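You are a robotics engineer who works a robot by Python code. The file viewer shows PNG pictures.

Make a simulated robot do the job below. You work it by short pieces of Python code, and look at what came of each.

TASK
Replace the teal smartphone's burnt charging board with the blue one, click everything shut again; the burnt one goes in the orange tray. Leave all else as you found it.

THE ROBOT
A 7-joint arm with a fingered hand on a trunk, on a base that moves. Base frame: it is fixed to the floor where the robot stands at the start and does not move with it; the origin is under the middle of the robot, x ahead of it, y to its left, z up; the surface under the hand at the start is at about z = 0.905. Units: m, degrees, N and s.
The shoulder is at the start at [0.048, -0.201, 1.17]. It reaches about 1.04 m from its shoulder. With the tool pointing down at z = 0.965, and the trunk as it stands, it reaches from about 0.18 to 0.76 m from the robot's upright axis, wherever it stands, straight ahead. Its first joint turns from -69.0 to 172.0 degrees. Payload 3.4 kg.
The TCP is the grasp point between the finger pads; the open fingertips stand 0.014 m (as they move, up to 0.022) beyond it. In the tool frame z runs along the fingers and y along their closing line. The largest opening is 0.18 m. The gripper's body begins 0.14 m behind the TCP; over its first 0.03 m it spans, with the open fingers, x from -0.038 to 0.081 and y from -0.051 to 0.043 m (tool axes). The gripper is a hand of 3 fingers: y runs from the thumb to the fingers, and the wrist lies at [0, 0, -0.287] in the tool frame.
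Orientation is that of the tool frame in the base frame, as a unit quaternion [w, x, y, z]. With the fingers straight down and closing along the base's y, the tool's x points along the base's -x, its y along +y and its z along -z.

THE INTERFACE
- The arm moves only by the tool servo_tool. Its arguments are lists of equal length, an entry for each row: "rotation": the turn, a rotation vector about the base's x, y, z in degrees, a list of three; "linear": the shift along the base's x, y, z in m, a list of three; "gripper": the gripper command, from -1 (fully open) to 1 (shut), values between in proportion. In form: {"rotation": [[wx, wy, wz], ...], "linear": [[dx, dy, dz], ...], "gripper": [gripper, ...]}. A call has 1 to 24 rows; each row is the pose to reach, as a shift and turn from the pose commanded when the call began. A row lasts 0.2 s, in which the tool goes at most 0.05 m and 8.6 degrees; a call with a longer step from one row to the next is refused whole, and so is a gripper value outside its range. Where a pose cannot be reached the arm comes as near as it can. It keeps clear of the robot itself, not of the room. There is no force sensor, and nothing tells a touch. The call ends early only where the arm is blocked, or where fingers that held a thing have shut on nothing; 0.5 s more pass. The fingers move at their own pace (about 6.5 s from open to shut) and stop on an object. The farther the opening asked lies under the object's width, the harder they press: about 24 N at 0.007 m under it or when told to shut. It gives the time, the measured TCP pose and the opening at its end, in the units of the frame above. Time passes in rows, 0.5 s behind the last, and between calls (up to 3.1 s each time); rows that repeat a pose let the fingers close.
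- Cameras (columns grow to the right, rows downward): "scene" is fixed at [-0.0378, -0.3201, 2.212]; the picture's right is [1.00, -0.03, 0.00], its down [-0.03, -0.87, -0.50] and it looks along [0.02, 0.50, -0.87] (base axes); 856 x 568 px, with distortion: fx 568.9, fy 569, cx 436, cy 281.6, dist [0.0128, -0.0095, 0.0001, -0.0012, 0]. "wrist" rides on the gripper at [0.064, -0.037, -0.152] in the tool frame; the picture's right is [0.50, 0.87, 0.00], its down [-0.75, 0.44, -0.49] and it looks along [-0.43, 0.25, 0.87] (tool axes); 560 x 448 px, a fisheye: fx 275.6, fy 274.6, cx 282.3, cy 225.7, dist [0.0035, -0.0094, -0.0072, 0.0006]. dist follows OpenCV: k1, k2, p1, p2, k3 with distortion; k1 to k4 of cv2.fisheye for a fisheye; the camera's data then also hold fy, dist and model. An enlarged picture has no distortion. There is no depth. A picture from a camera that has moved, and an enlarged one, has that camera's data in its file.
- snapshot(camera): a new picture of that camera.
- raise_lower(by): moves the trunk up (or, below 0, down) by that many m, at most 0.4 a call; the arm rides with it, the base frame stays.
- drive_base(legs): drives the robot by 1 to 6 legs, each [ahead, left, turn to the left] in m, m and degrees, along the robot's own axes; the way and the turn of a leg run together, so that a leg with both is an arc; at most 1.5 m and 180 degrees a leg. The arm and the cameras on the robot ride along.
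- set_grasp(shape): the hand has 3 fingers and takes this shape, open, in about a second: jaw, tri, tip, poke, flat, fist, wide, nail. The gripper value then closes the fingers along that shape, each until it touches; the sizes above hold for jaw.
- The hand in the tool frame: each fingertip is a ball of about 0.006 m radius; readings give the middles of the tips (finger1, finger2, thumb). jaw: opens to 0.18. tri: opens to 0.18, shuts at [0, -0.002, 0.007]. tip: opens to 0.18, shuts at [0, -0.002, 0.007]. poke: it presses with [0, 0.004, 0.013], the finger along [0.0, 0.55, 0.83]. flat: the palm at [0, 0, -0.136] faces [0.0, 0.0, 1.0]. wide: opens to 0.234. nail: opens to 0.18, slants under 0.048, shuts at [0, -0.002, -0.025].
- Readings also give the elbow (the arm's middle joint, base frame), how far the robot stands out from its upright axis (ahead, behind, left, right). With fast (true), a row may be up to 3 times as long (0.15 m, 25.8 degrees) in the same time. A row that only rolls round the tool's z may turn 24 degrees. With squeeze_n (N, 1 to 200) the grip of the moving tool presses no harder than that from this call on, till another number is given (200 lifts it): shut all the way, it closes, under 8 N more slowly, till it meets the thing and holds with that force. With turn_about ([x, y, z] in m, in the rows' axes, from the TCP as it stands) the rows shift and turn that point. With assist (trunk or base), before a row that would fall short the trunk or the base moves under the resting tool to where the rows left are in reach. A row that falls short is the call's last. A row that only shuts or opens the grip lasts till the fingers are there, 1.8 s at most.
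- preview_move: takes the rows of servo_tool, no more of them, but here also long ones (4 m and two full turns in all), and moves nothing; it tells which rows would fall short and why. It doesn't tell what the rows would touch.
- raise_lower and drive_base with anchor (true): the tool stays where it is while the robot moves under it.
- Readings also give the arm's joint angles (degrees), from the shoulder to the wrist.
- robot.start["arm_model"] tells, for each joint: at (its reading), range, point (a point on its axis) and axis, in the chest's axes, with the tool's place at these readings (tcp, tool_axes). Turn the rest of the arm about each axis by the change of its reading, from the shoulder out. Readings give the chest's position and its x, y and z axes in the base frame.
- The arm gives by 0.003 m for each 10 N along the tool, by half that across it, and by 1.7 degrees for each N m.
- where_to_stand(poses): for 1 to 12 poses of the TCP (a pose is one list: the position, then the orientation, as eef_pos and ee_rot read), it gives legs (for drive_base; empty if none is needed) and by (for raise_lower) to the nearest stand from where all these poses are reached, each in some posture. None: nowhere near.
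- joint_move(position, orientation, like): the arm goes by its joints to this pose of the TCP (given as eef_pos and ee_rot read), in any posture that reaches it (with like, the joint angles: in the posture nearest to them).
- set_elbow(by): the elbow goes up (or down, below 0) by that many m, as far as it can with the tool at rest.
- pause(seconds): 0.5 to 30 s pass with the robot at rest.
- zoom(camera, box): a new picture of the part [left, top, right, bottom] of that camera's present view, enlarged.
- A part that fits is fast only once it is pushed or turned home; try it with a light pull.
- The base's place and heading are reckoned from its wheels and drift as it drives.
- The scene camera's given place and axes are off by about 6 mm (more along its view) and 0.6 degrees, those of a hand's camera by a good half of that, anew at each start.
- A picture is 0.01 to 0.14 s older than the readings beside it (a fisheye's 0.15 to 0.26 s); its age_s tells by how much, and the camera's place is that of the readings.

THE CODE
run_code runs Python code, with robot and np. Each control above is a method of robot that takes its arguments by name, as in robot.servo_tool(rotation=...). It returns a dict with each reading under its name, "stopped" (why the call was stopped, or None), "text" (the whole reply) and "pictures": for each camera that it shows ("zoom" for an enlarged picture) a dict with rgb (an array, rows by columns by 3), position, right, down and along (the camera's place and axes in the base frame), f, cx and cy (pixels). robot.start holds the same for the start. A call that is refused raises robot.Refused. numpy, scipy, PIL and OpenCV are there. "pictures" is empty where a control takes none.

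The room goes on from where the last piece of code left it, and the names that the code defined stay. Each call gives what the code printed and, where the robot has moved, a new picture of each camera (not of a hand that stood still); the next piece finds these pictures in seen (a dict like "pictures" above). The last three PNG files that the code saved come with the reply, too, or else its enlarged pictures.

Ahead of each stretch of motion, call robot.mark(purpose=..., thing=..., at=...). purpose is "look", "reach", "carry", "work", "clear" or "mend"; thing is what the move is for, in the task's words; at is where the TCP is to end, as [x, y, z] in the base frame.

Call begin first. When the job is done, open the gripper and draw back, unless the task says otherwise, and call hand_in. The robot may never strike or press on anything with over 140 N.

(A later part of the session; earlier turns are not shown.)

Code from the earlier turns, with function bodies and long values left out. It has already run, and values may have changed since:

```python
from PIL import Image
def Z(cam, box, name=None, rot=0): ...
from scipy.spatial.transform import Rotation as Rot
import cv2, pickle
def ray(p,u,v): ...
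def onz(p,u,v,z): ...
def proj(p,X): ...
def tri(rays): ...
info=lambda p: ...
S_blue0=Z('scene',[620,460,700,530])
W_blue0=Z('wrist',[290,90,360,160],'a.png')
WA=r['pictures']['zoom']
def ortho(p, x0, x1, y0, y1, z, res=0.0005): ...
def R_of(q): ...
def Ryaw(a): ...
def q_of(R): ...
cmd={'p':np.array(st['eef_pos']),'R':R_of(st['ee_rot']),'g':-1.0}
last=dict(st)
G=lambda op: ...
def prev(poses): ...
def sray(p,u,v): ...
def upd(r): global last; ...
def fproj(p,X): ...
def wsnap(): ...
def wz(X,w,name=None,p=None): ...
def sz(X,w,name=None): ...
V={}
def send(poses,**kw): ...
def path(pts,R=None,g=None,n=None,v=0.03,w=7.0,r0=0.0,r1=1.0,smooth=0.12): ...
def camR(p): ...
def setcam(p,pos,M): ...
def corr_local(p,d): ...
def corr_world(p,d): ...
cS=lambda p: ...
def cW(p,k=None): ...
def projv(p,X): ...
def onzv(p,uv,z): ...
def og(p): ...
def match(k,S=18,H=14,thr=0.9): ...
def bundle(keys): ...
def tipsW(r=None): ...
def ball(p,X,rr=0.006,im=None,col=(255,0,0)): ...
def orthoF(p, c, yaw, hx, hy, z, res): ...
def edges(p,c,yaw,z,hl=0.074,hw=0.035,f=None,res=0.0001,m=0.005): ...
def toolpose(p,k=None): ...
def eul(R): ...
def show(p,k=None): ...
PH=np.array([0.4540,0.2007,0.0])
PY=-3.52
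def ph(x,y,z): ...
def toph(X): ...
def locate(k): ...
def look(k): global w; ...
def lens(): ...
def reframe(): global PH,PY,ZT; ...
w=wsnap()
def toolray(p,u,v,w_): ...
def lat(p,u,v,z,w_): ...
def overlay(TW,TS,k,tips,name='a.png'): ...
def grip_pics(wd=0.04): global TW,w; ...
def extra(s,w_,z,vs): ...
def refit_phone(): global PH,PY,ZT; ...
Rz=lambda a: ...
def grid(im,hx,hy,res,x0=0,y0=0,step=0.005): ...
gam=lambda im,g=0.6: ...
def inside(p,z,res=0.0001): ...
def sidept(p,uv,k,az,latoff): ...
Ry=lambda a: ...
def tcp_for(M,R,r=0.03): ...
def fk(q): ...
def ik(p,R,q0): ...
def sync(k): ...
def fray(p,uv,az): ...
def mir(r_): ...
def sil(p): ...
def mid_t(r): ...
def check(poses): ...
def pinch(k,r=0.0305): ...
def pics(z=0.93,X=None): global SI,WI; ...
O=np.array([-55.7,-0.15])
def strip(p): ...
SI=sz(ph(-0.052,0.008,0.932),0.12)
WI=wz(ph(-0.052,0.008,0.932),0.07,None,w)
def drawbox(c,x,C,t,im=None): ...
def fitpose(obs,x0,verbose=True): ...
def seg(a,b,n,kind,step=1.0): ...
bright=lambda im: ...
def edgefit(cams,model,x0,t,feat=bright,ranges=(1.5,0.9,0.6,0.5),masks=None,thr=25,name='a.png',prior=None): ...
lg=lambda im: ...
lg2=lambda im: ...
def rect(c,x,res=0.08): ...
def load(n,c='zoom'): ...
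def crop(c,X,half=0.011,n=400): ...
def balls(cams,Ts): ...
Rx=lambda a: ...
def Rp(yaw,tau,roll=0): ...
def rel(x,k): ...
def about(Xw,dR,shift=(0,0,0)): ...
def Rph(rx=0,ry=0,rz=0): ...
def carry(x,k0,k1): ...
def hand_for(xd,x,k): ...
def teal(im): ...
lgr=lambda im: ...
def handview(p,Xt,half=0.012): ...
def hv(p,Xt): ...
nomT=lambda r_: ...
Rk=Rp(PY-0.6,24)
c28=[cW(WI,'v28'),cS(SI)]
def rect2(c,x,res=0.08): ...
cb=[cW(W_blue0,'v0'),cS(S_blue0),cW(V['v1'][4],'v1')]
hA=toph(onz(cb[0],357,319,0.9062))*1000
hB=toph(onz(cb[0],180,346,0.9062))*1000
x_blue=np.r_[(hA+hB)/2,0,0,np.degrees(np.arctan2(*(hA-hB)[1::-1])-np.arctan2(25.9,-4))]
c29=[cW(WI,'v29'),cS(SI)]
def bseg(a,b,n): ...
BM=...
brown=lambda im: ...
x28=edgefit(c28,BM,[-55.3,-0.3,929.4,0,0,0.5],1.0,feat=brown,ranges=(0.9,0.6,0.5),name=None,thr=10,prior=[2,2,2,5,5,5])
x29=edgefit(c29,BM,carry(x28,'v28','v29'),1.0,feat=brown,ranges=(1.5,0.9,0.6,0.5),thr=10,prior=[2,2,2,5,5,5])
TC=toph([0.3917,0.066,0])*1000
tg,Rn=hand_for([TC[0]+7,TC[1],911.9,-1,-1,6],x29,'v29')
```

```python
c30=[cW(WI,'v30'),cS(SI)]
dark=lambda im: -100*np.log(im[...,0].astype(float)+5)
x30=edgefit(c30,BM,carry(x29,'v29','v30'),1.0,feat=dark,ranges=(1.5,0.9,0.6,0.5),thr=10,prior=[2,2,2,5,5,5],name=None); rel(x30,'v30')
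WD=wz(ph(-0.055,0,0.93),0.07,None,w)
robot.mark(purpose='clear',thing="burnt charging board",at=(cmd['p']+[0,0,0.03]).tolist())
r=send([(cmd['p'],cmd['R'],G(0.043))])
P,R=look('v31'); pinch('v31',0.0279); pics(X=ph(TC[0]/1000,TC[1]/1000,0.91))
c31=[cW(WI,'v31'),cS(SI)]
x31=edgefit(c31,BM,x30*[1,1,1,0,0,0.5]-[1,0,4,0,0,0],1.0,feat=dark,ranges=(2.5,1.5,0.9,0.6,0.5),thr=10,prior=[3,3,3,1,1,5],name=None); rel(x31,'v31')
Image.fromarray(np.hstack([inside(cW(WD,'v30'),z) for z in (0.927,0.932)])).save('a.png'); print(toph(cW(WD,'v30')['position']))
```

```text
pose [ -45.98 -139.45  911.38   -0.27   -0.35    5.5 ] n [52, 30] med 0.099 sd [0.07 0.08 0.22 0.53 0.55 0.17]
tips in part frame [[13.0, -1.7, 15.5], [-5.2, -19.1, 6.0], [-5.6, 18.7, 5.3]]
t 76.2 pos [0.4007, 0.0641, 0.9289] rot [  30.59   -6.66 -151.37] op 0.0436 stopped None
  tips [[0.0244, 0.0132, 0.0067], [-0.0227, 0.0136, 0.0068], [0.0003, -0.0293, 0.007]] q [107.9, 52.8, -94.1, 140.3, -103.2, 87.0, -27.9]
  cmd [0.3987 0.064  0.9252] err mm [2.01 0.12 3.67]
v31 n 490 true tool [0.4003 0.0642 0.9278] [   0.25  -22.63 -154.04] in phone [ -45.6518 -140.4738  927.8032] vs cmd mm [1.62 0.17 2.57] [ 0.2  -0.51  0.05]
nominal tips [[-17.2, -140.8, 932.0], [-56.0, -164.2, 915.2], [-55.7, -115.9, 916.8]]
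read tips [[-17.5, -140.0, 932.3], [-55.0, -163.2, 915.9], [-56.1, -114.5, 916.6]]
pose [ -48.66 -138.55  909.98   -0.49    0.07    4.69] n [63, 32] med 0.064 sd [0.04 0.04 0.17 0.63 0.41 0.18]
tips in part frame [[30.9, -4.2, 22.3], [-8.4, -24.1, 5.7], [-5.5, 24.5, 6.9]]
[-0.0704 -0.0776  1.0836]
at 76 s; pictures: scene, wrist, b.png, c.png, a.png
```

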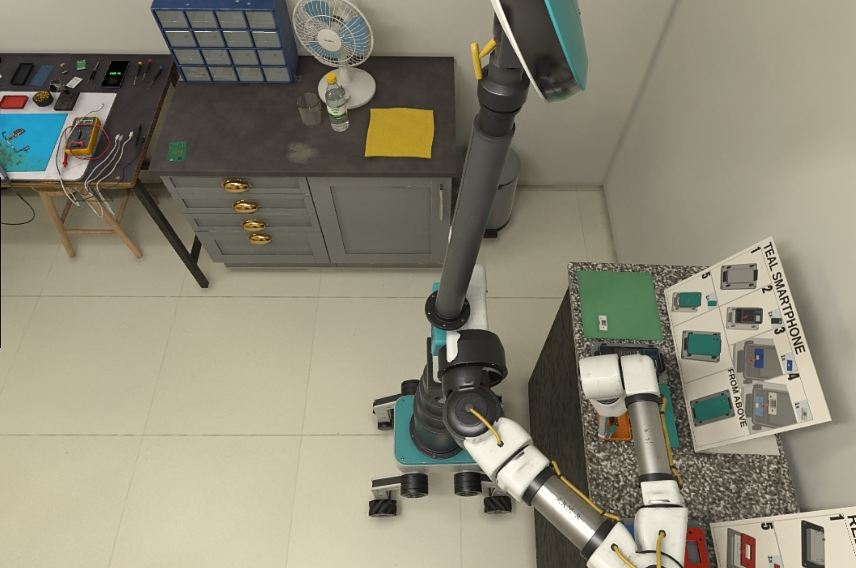

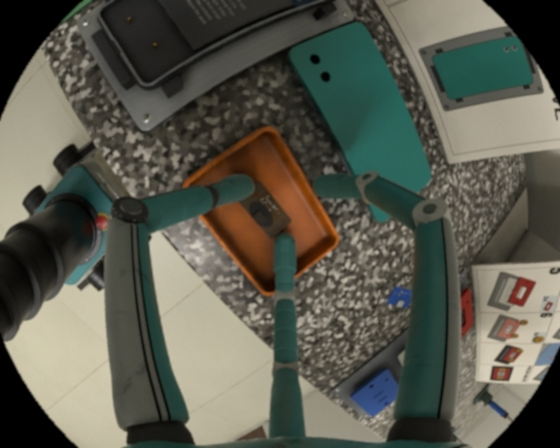

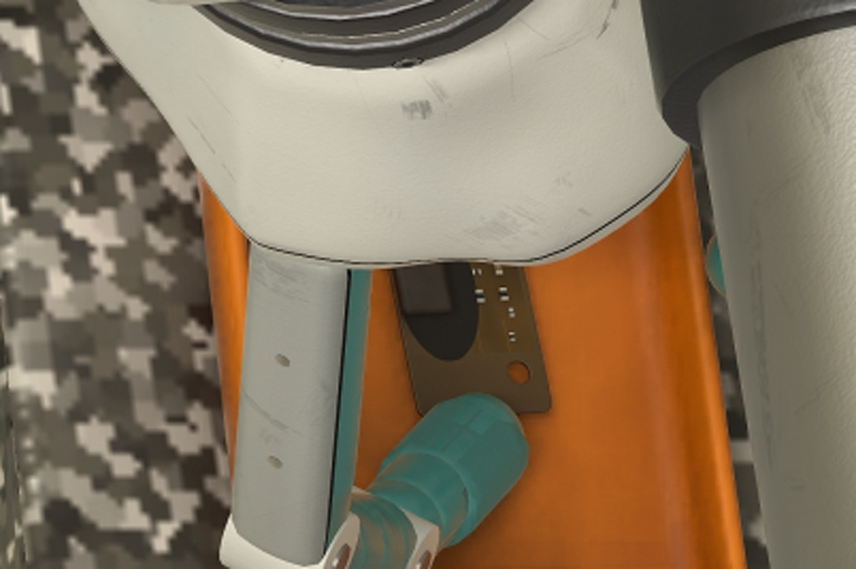

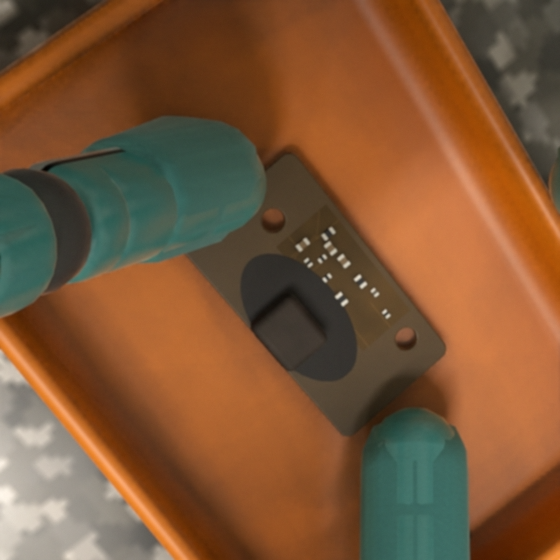

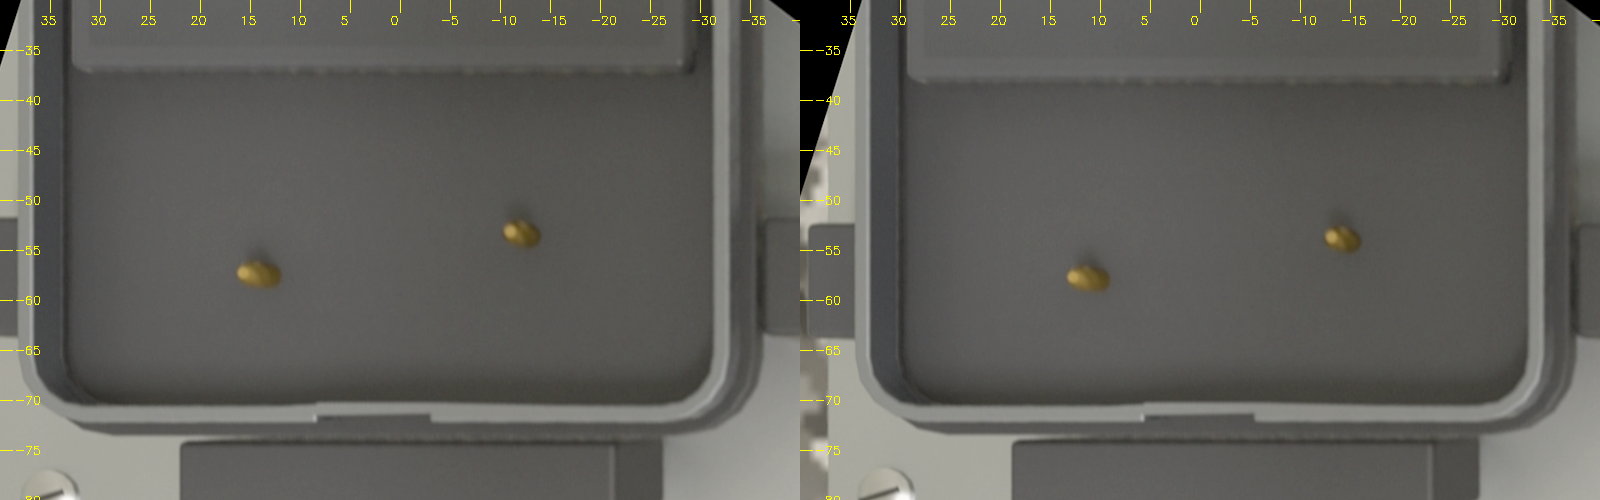

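```python
def part_pt(x,m): return ph(*((Rot.from_euler('xyz',x[3:],degrees=True).apply(m)+x[:3])/1000))
Rb=Rp(PY+x_blue[5]-1.5,24); tgb=tcp_for(part_pt(x_blue,[-6.3,0,7.6]),Rb,0.022)
cmd['p']=cmd['p']+[0.0008,0.0004,0.0008]
robot.mark(purpose='reach',thing="blue charging board",at=tgb.tolist())
r=send(path([cmd['p']+[0,0,0.028],tgb+[-0.01,0.03,0.03],tgb+[0,0,0.007]],Rb,G(0.043),n=15,r0=0.2,smooth=0.05))
P,R=look('v32'); pinch('v32',0.0279); pics(X=part_pt(x_blue,[-4,0,0]))
c32=[cW(WI,'v32'),cS(SI)]
blue=lambda im: 300*(im[...,2].astype(float)-im[...,1])/(im.astype(float).sum(-1)+40)
x32=edgefit(c32+[cS(S_blue0)],BM,x_blue,1.0,feat=blue,ranges=(0.9,0.6,0.5),thr=10,prior=[2,2,2,2,2,5]); rel(x32,'v32');
```

```text
t 79.6 pos [0.4524, -0.1015, 0.932] rot [  29.3    -0.28 -120.02] op 0.0435 stopped None
  tips [[0.0244, 0.0132, 0.0067], [-0.0237, 0.0145, 0.0074], [-0.0003, -0.0277, 0.0072]] q [104.5, 89.9, -94.0, 125.5, -90.4, 70.3, -111.7]
  cmd [ 0.4535 -0.1004  0.9317] err mm [-1.07 -1.11  0.33]
v32 n 460 true tool [ 0.4528 -0.0987  0.932 ] [  11.74  -21.06 -120.66] in phone [  16.4413 -299.86    931.9594] vs cmd mm [-0.7   1.74  0.29] [-0.13 -0.05 -1.04]
nominal tips [[40.8, -285.4, 936.9], [20.2, -325.6, 919.8], [-4.4, -284.1, 920.0]]
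read tips [[40.2, -284.9, 937.1], [21.0, -325.5, 919.7], [-4.3, -284.4, 919.8]]
pose [  16.28 -302.21  906.12    0.04   -0.31   33.02] n [69, 0, 83] med 0.048 sd [0.03 0.02 0.08 0.28 0.3  0.09]
tips in part frame [[29.7, 1.5, 30.8], [-8.6, -22.0, 13.6], [-7.5, 26.2, 13.7]]
at 80 s; pictures: scene, wrist, b.png, c.png
```

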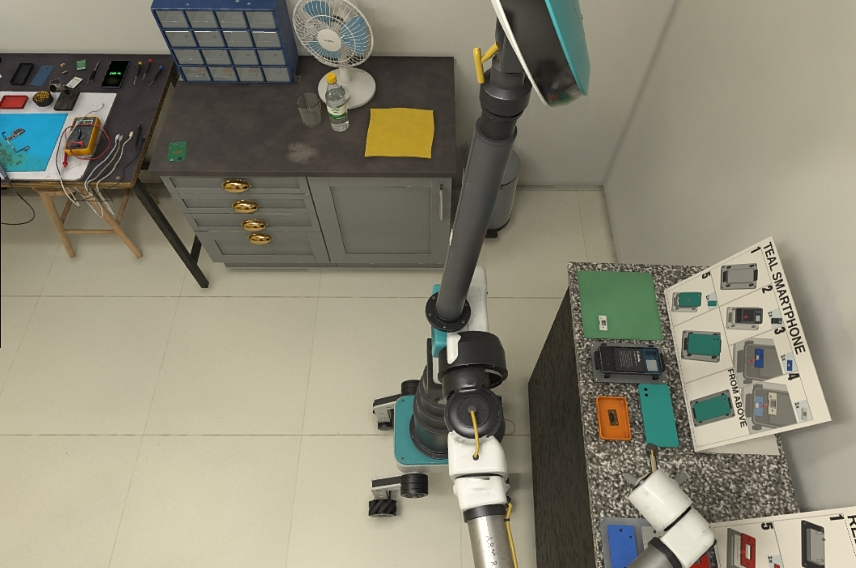

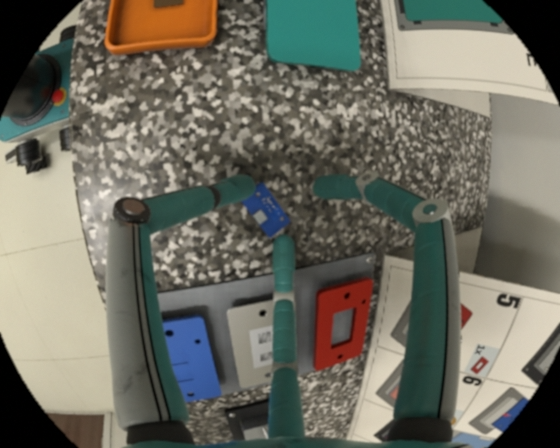

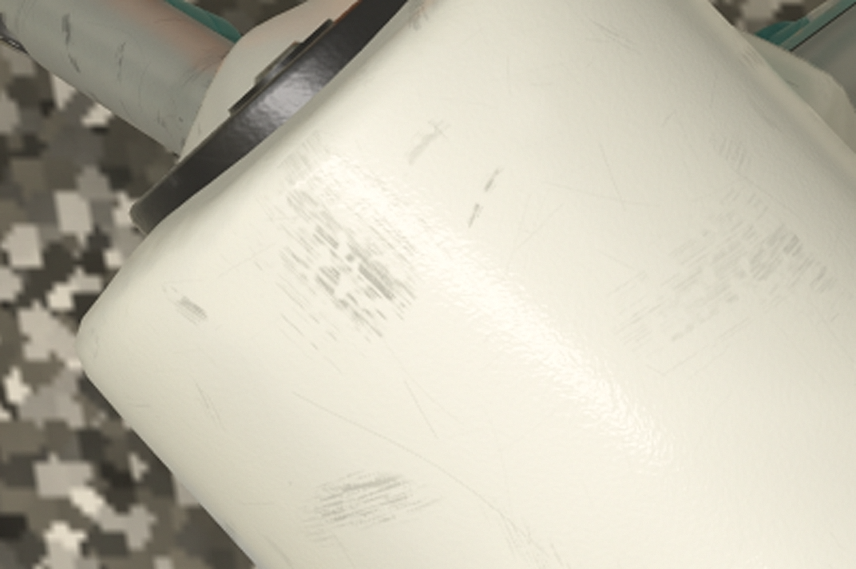

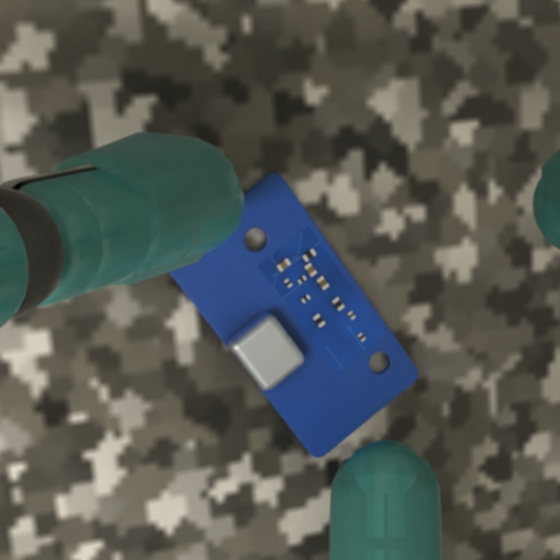

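```python
SD=Z('scene',[588,342,636,378]); S_spk=sz(ph(-0.05,0.108,0.911),0.1); S_cov=Z('scene',[610,380,715,450])
sync('v32')
tg=tcp_for(part_pt(x32*[1,1,1,0,0,1],[-6.3,0,5.9]),Rb,0.0235)
r=send(path([tg+[0,0,0.003],tg+[0,0,0.001]],Rb,n=3)+[(tg,Rb,G(0.018))]*6,squeeze_n=8)
P,R=look('v33'); pinch('v33',0.022); grip_pics(); WI=wz(part_pt(x32,[-4,0,0]),0.06,'c.png',w)
c33=[cW(WI,'v33')]
```

```text
t 82.0 pos [0.4543, -0.1043, 0.9231] rot [  29.48   -0.28 -118.9 ] op 0.0176 stopped stopped in row 9: the held thing left the tool; the commanded pose is now the measured one
  tips [[0.013, 0.0076, 0.0065], [-0.0136, 0.0083, 0.0067], [-0.0003, -0.015, 0.0064]] q [103.5, 90.2, -94.4, 125.4, -91.0, 69.0, -113.2]
  cmd [ 0.4539 -0.1004  0.9232] err mm [ 0.35 -3.92 -0.1 ]
t: 82.0
eef_pos: [0.4543, -0.1043, 0.9231]
ee_rot: [0.002, 0.851, 0.481, 0.211]
opening: 0.0176
shape: jaw
fingertips: [[0.013, 0.0076, 0.0065], [-0.0136, 0.0083, 0.0067], [-0.0003, -0.015, 0.0064]]
joint angles: [103.5, 90.2, -94.4, 125.4, -91.0, 69.0, -113.2]
elbow: [0.0805, -0.3884, 1.1725]
joints allow a turn about the tool's z of: [280.0, -50.0]
trunk travel left (down, up): [-0.278, 0.265]
robot x, y, heading: [-0.002, 0.1974, 0.1]
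stands out: [0.49, 0.261, 0.261, 0.664]
chest position: [0.029, 0.1928, 1.1707]
chest axes: [[0.9955, 0.0018, -0.0947], [-0.0012, 1.0, 0.0056], [0.0947, -0.0054, 0.9955]]
stopped in row 9: the held thing left the tool; the commanded pose is now the measured one
v33 n 494 true tool [ 0.4538 -0.1016  0.9236] [  12.31  -21.1  -118.8 ] in phone [  17.6904 -302.7569  923.6178] vs cmd mm [-0.1  -1.24  0.42] [ 0.44 -0.09  0.82]
nominal tips [[37.1, -290.5, 926.3], [21.8, -322.7, 912.7], [1.5, -290.5, 912.7]]
read tips [[31.6, -294.1, 923.9], [21.6, -316.8, 914.4], [7.1, -294.3, 914.6]]
at 82 s; pictures: scene, wrist, a.png, c.png
```

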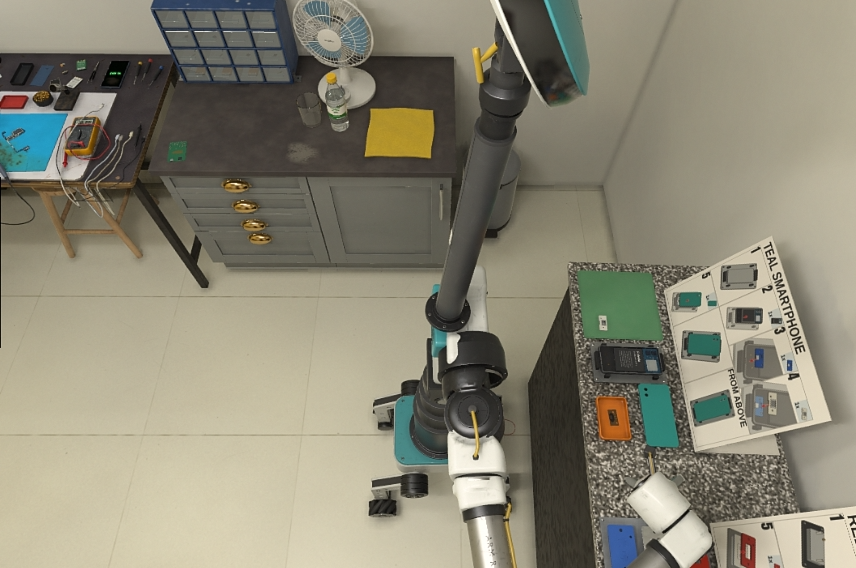

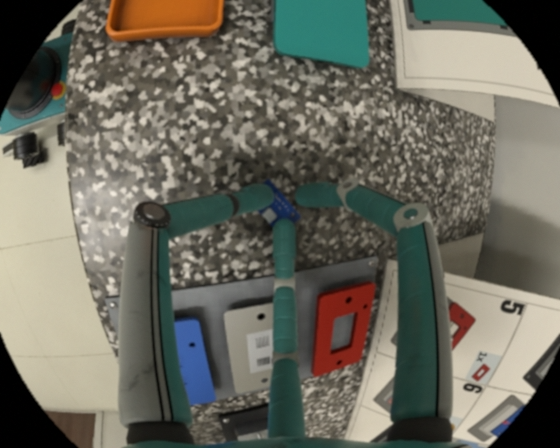

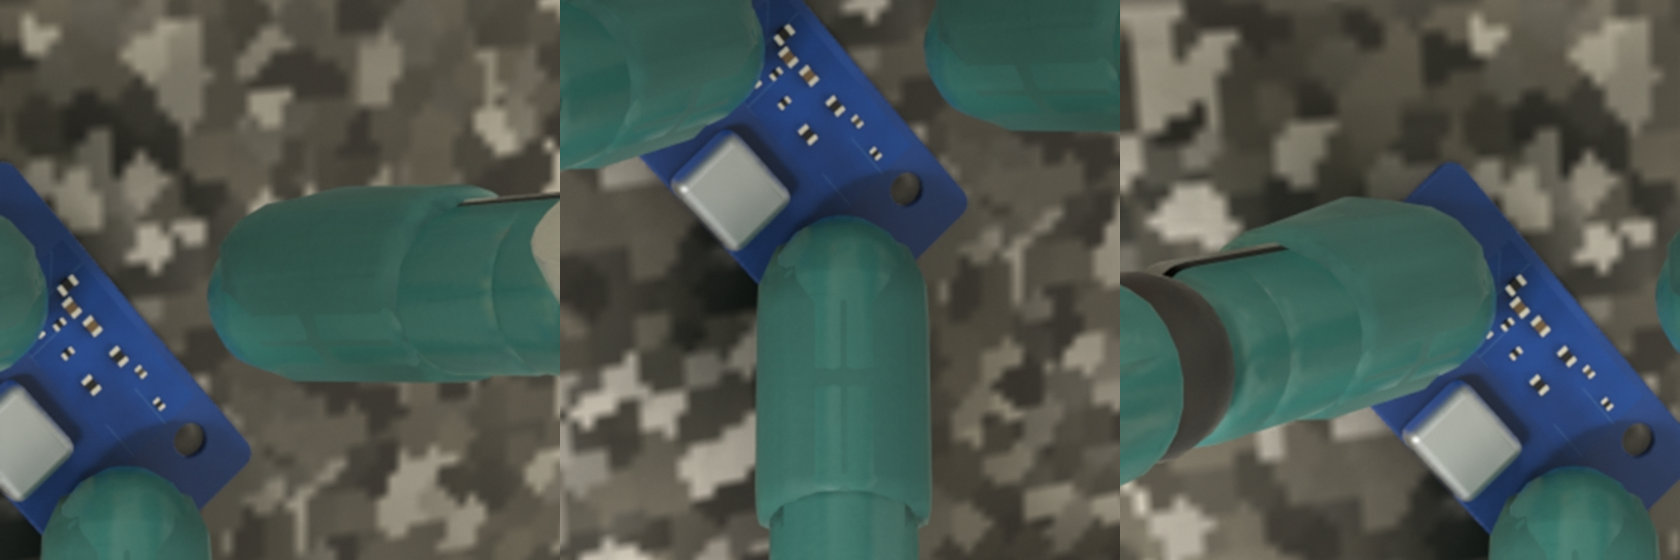

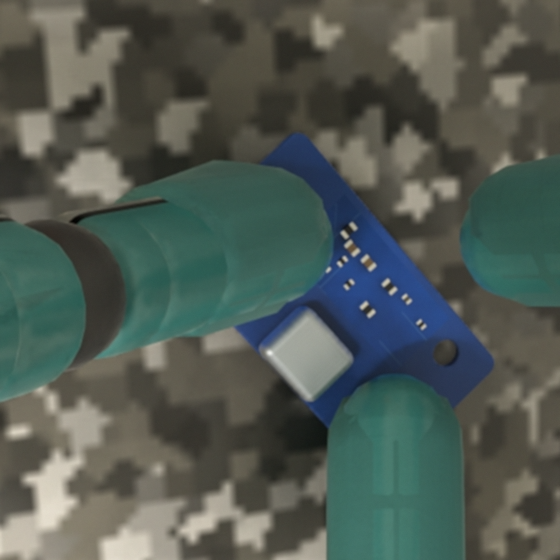

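```python
x33=edgefit(c33,BM,x32+[2,1,0,0,0,7],1.0,feat=blue,ranges=(2.5,1.5,0.9,0.6,0.5),thr=10,prior=[3,3,0.05,0.1,0.1,5],name=None); rel(x33,'v33')
sync('v33')
def mid_n(r): return np.array([-0.433*r,-0.25*r,-0.0249])
def tcp_n(M,R_,r): return np.array(M)-R_.apply(mid_n(r))
def pinch(k,r=0.0305,z=None):
    z=(-0.0249 if last['shape']=='nail' else 0.007) if z is None else z
    P_,R_=toolpose(V[k][0],k); T=toph(P_+R_.apply([[0.866*r,0.5*r,z],[-0.866*r,0.5*r,z],[0,-r,z]]))*1000
    print('nominal tips',np.round(T,1).tolist()); print('read tips',np.round(toph(P_+R_.apply(last['fingertips']))*1000,1).tolist())
Rb=Rp(PY+x33[5]-1,8); tgb=tcp_n(part_pt(x33*[1,1,1,0,0,1],[-6.8,0,6.0]),Rb,0.025)
robot.mark(purpose='mend',thing="blue charging board",at=tgb.tolist())
r=send(path([cmd['p']+[0,0,0.02],np.r_[tgb[:2],0.972]],Rb,n=6,r0=0.3))
upd(robot.set_grasp(shape='nail')); cmd['g']=-1.0
r=send(path([np.r_[tgb[:2],0.935]],None,G(0.047),n=22))
if last['opening']<0.062: r=send(path([tgb+[0,0,0.007]],n=6))
P,R=look('v34'); pinch('v34',0.0298); grip_pics(); WI=wz(part_pt(x33,[-4,0,0]),0.07,'c.png',w)
c34=[cW(WI,'v34')]
x34=edgefit(c34,BM,x33,1.0,feat=blue,ranges=(1.5,0.9,0.6,0.5),thr=10,prior=[3,3,0.05,0.1,0.1,5],name=None); rel(x34,'v34');
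```

```text
pose [  21.5  -301.68  906.12    0.06   -0.32   40.21] n [44] med 0.009 sd [0.04 0.03 0.05 0.1  0.1  0.12]
tips in part frame [[12.7, -0.7, 17.7], [-9.6, -11.6, 8.3], [-6.2, 15.0, 8.5]]
t 83.7 pos [0.4664, -0.098, 0.9701] rot [   9.79    0.68 -113.82] op 0.0186 stopped None
  tips [[0.0129, 0.0072, 0.0079], [-0.0128, 0.0086, 0.0065], [-0.0004, -0.0166, 0.007]] q [107.4, 74.2, -90.2, 112.7, -83.2, 91.2, -116.7]
  cmd [ 0.4651 -0.0956  0.972 ] err mm [ 1.28 -2.42 -1.9 ]
t 84.6 pos [0.4663, -0.0982, 0.97] rot [   9.79    0.68 -113.82] op 0.1788 stopped None
  tips [[0.0822, 0.0478, 0.0083], [-0.0823, 0.048, 0.0072], [0.0, -0.0936, 0.0083]] q [107.4, 74.2, -90.2, 112.7, -83.2, 91.2, -116.7]
t 91.3 pos [0.4652, -0.0976, 0.9348] rot [   9.79    0.68 -113.82] op 0.0472 stopped None
  tips [[0.0261, 0.0143, -0.0248], [-0.0264, 0.0142, -0.0252], [0.0, -0.0301, -0.0254]] q [103.7, 74.9, -91.4, 113.8, -86.0, 87.2, -116.8]
  cmd [ 0.4651 -0.0956  0.935 ] err mm [ 0.08 -2.02 -0.2 ]
t 92.9 pos [0.4666, -0.097, 0.8962] rot [   9.79    0.68 -113.82] op 0.0472 stopped None
  tips [[0.0261, 0.0143, -0.0248], [-0.0264, 0.0142, -0.0252], [0.0, -0.0301, -0.0254]] q [99.7, 75.3, -92.8, 114.4, -89.1, 82.8, -116.7]
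  cmd [ 0.4651 -0.0956  0.8962] err mm [ 1.48 -1.42 -0.01]
v34 n 400 true tool [ 0.4653 -0.0954  0.8965] [   4.84   -6.47 -113.93] in phone [  28.7523 -295.8195  896.4784] vs cmd mm [0.19 0.22 0.27] [0.14 0.01 0.02]
nominal tips [[48.9, -279.4, 925.3], [31.0, -327.4, 919.0], [-1.7, -287.4, 919.1]]
read tips [[48.5, -278.9, 925.2], [30.1, -327.7, 919.2], [-2.0, -287.3, 919.6]]
pose [  20.67 -301.29  906.12    0.11   -0.32   40.24] n [72] med 0.047 sd [0.02 0.03 0.05 0.11 0.1  0.1 ]
tips in part frame [[35.8, -0.9, 18.9], [-9.8, -26.2, 13.2], [-8.2, 25.3, 13.4]]
at 93 s; pictures: scene, wrist, a.png, c.png
```

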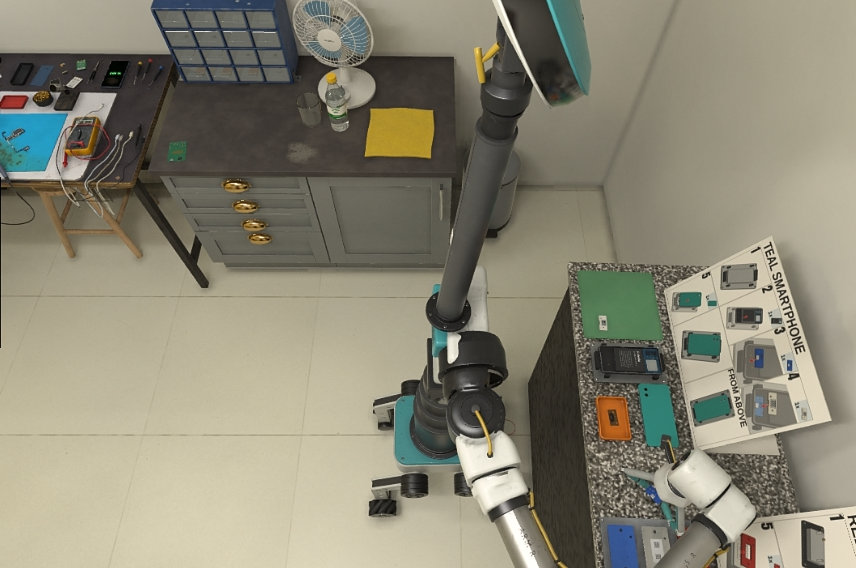

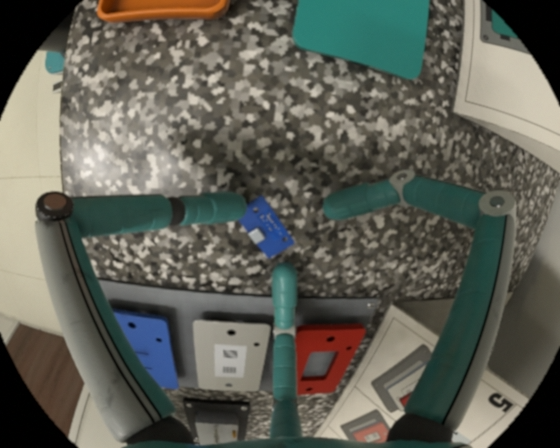

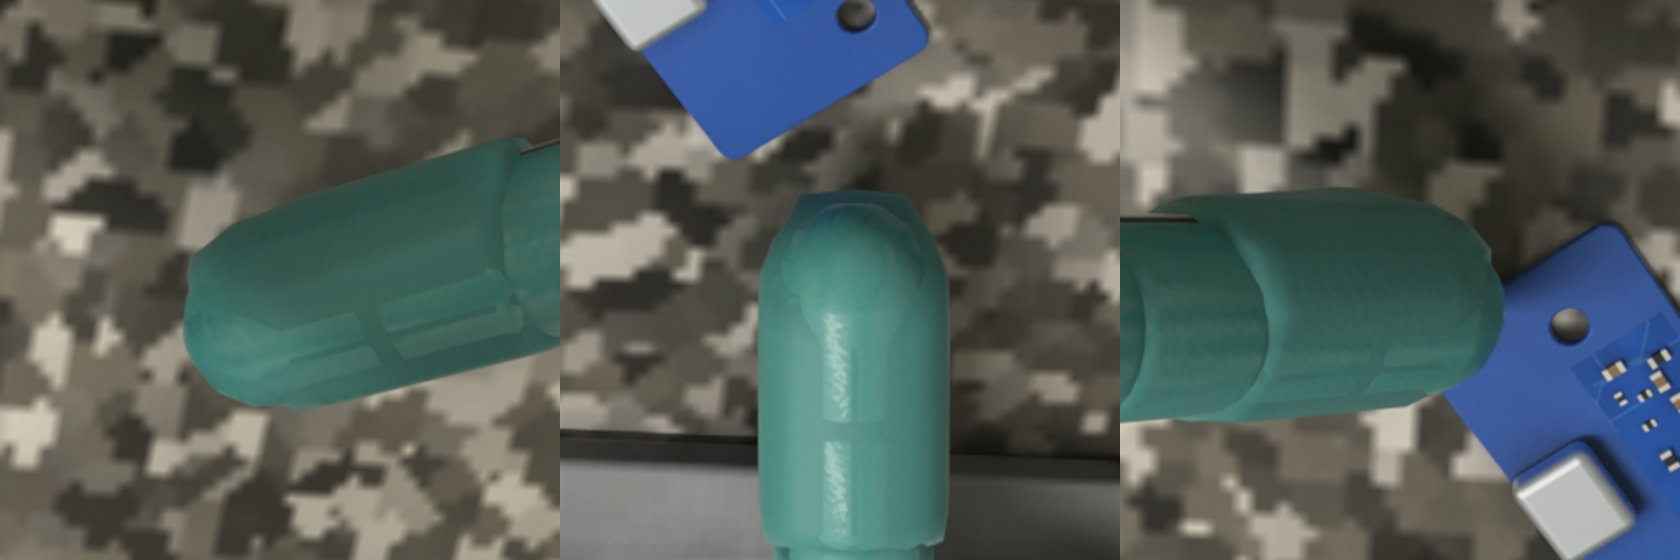

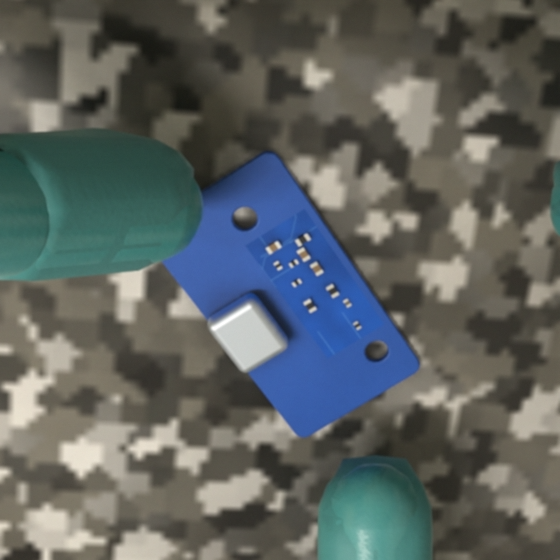

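```python
N34=wz([0.47,-0.18,0.915],0.1,None,w); c_=cW(N34,'v34')
hub=P+R.apply([-0.866*0.0652,0.5*0.0652,-0.0391]); kn=P+R.apply([-0.866*0.0838,0.5*0.0838,-0.0864]); print(hub,kn)
def nb(p,z): return grid(orthoF(p,[0.465,-0.18],0,0.04,0.04,z,0.0002),0.04,0.04,0.0002,0.465,-0.18,0.01)
Image.fromarray(np.vstack([np.hstack([nb(p,z) for p in (c_,cW(WA,'v0'),cS(S_blue0),cW(V['v1'][4],'v1'))]) for z in (0.912,0.92)])).save('a.png')
print(c_['position'])
```

```text
[ 0.4677 -0.1633  0.9305] [ 0.4644 -0.1857  0.976 ]
[ 0.4382 -0.0323  1.0528]
at 93 s; pictures: a.png
```

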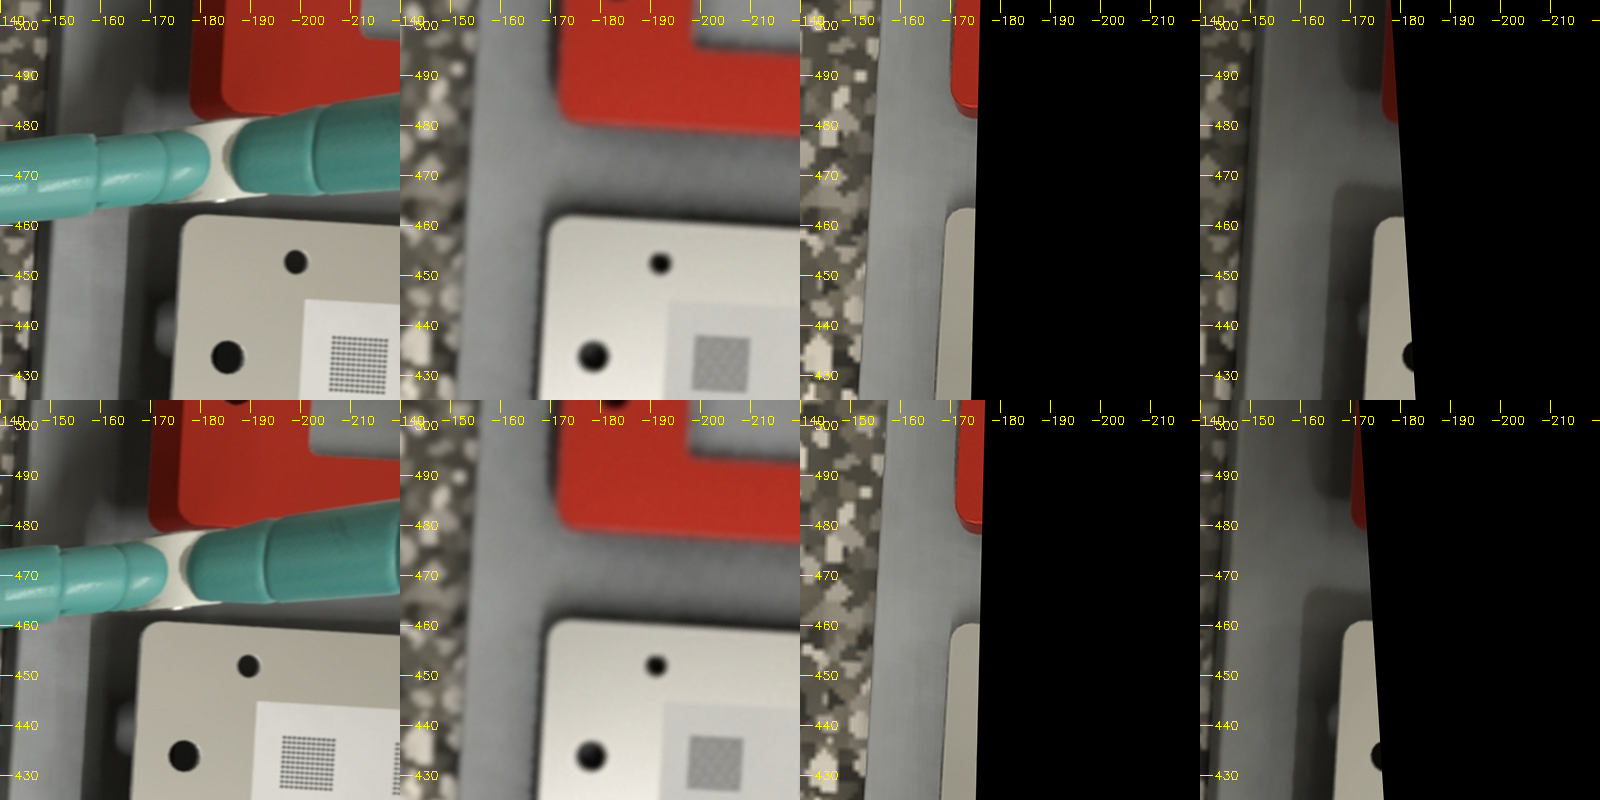

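```python
import inspect
pics(X=part_pt(x34,[0,0,0]))
```

```text
at 93 s; pictures: a.png, b.png, c.png
```

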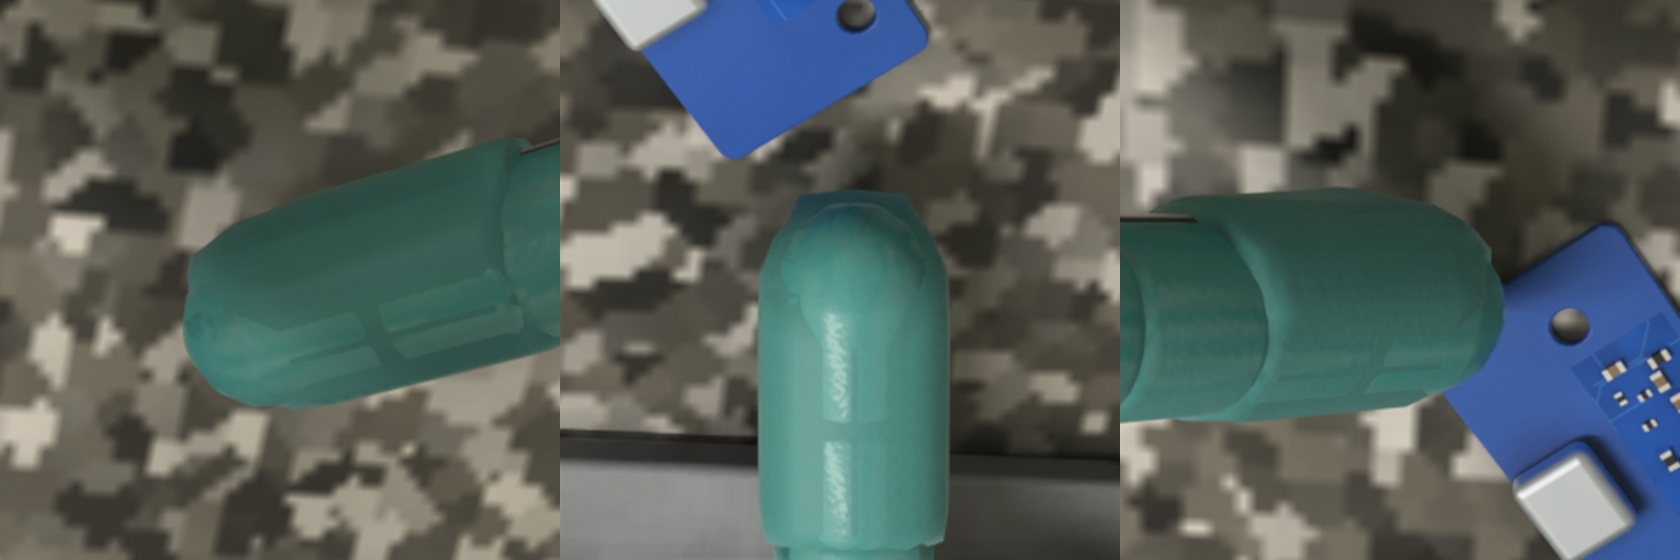

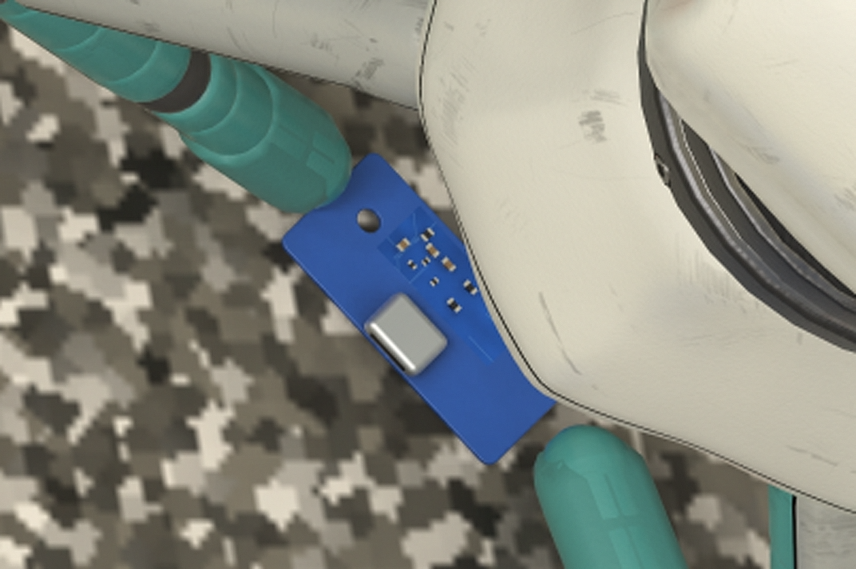

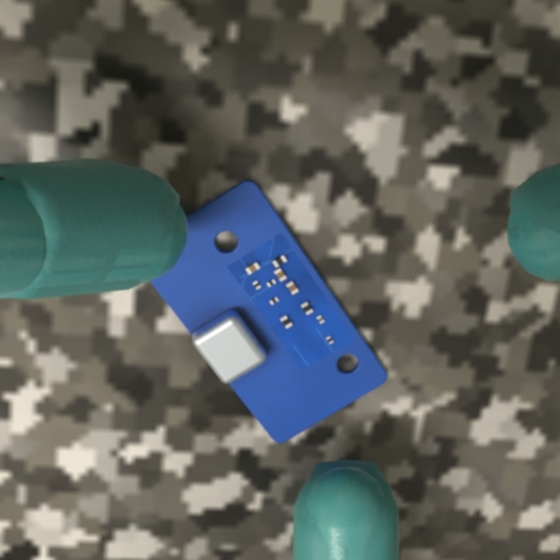

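```python
xf=x34*[1,1,1,0,0,1]
Pt=tcp_n(part_pt(xf,[-6.8,0,4.0]),Rb,0.025)
print(Pt,(Pt-cmd['p'])*1000)
for r in (0.0299,0.025,0.023):
    T=toph(Pt+Rb.apply([[0.866*r,0.5*r,-0.025],[-0.866*r,0.5*r,-0.025],[0,-r,-0.025]]))*1000
    print(r,np.round(Rot.from_euler('xyz',xf[3:],degrees=True).inv().apply(T-xf[:3]),1).tolist(),T[:,2].round(1))
```

```text
[ 0.4643 -0.0951  0.8872] [-0.7987  0.4308 -9.0079]
0.0299 [[35.2, -0.8, 10.0], [-9.7, -25.8, 3.8], [-8.8, 25.9, 3.8]] [916.1 909.9 909.9]
0.025 [[30.3, -0.7, 9.3], [-7.2, -21.6, 4.1], [-6.4, 21.6, 4.1]] [915.4 910.2 910.2]
0.023 [[28.3, -0.6, 9.0], [-6.2, -19.9, 4.2], [-5.5, 19.9, 4.2]] [915.2 910.4 910.4]
at 93 s; pictures: none, as the robot has not moved
```

```python
robot.mark(purpose='reach',thing='blue charging board',at=Pt.tolist())
send(path([Pt],Rb,n=4))
P,R=look('v35'); rel(x34,'v35')
pics(X=part_pt(x34,[0,0,0]))
```

```text
t 94.0 pos [0.4649, -0.0963, 0.8887] rot [   9.66    0.54 -113.83] op 0.0473 stopped None
  tips [[0.0261, 0.0143, -0.0248], [-0.0248, 0.0148, -0.0248], [0.0006, -0.029, -0.0262]] q [100.1, 75.3, -94.9, 114.4, -89.6, 81.4, -116.6]
  cmd [ 0.4643 -0.0951  0.8872] err mm [ 0.58 -1.15  1.5 ]
v35 n 374 true tool [ 0.4646 -0.0953  0.8896] [   4.82   -6.48 -113.94] in phone [  27.9967 -295.7855  889.6448] vs cmd mm [ 0.23 -0.13  2.45] [0.12 0.   0.01]
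tips in part frame [[35.2, -0.4, 12.1], [-8.7, -25.5, 6.2], [-7.9, 25.2, 7.5]]
at 94 s; pictures: scene, wrist, a.png, b.png, c.png
```

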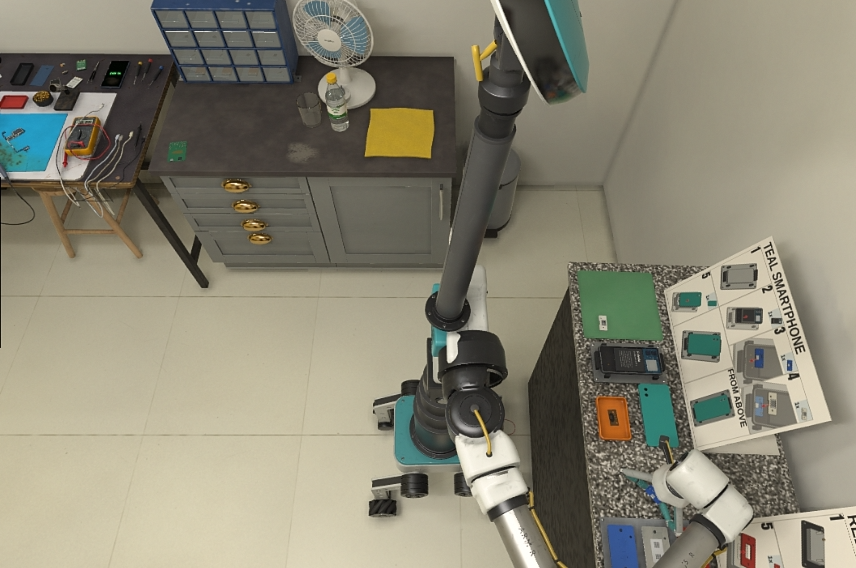

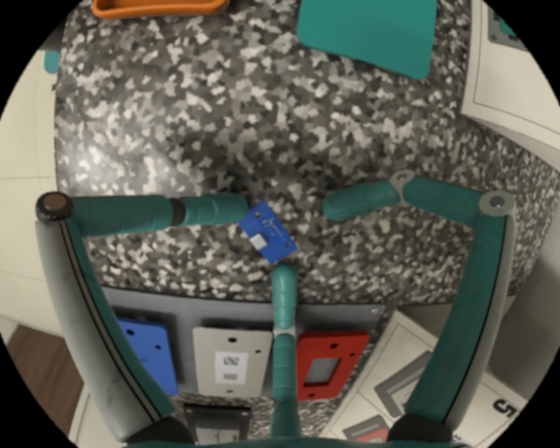

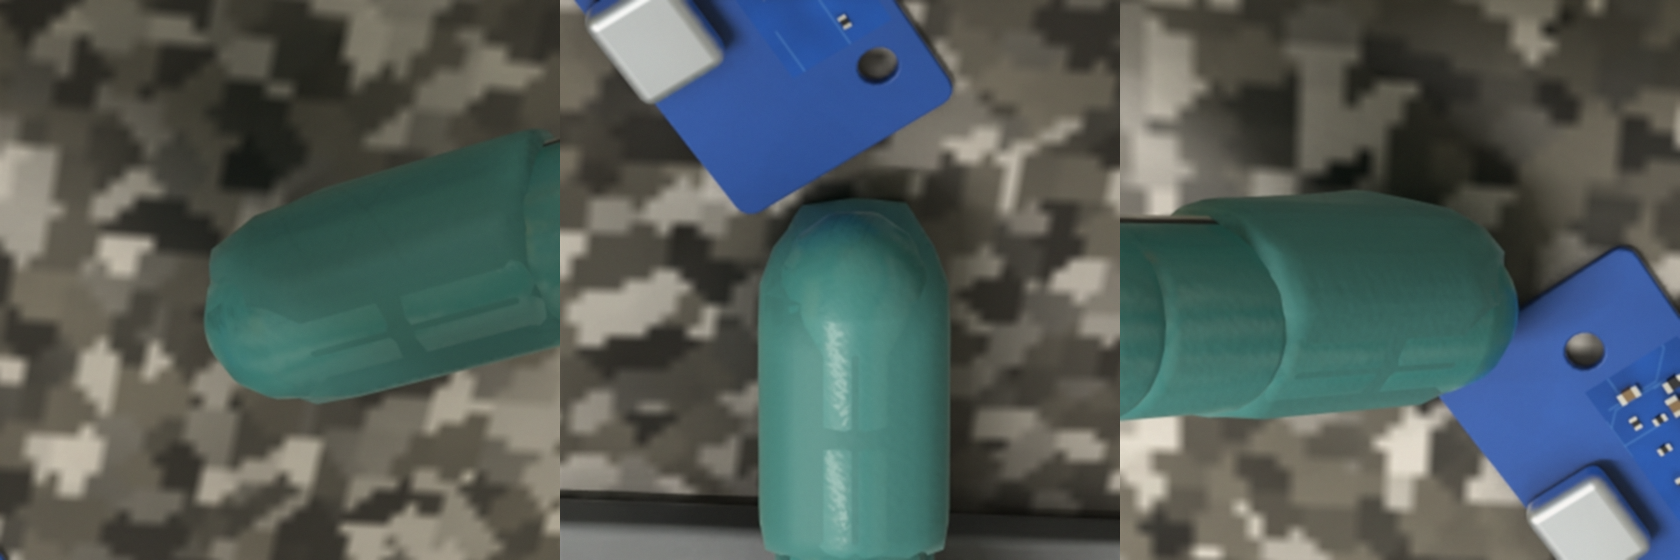

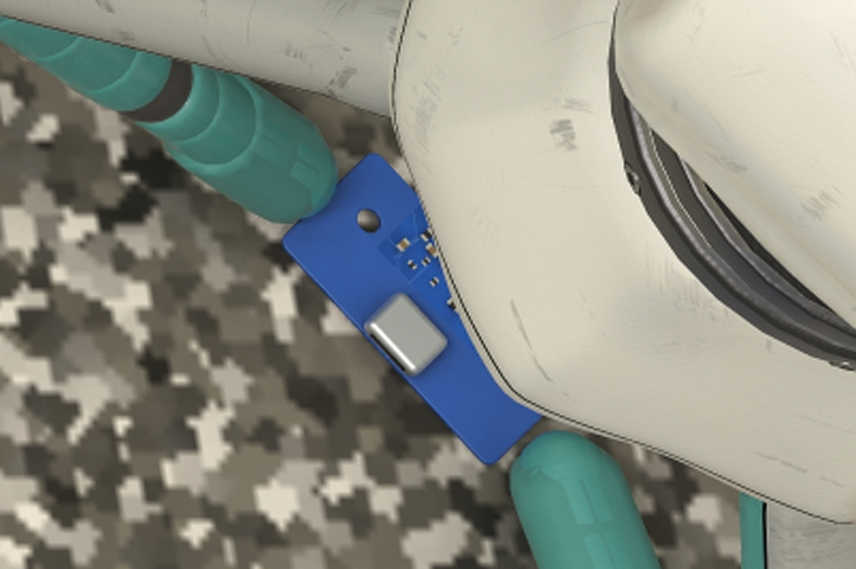

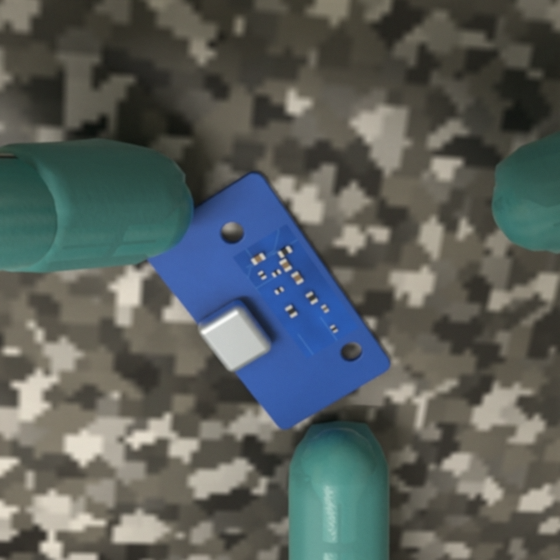

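```python
send([(cmd['p'],cmd['R'],G(0.02))],squeeze_n=7)
P,R=look('v36')
pics(X=part_pt(x34,[0,0,0]))
x36=edgefit([cW(WI,'v36'),cS(SI)],BM,x34,1.0,feat=blue,thr=10,ranges=(3,1.5,0.9,0.6,0.5),name=None); rel(x36,'v36')
```

```text
t 95.1 pos [0.4633, -0.0965, 0.887] rot [   9.39    0.68 -113.94] op 0.0352 stopped None
  tips [[0.0154, 0.0087, -0.0283], [-0.0178, 0.0141, -0.0255], [0.0003, -0.0243, -0.0276]] q [100.0, 75.3, -95.0, 114.4, -89.6, 81.3, -116.7]
  cmd [ 0.4643 -0.0951  0.8872] err mm [-1.02 -1.35 -0.2 ]
v36 n 369 true tool [ 0.4634 -0.0947  0.8878] [   4.82   -6.33 -113.93] in phone [  26.8608 -295.2703  887.7848] vs cmd mm [-0.87  0.45  0.59] [0.12 0.15 0.02]
pose [  21.38 -298.61  905.31   -1.42   11.48   45.63] n [58, 19] med 0.039 sd [0.04 0.06 0.12 0.23 0.56 0.1 ]
tips in part frame [[16.8, -3.4, 16.5], [-9.0, -21.4, 4.3], [-8.4, 21.0, 7.2]]
at 95 s; pictures: scene, wrist, a.png, b.png, c.png
```

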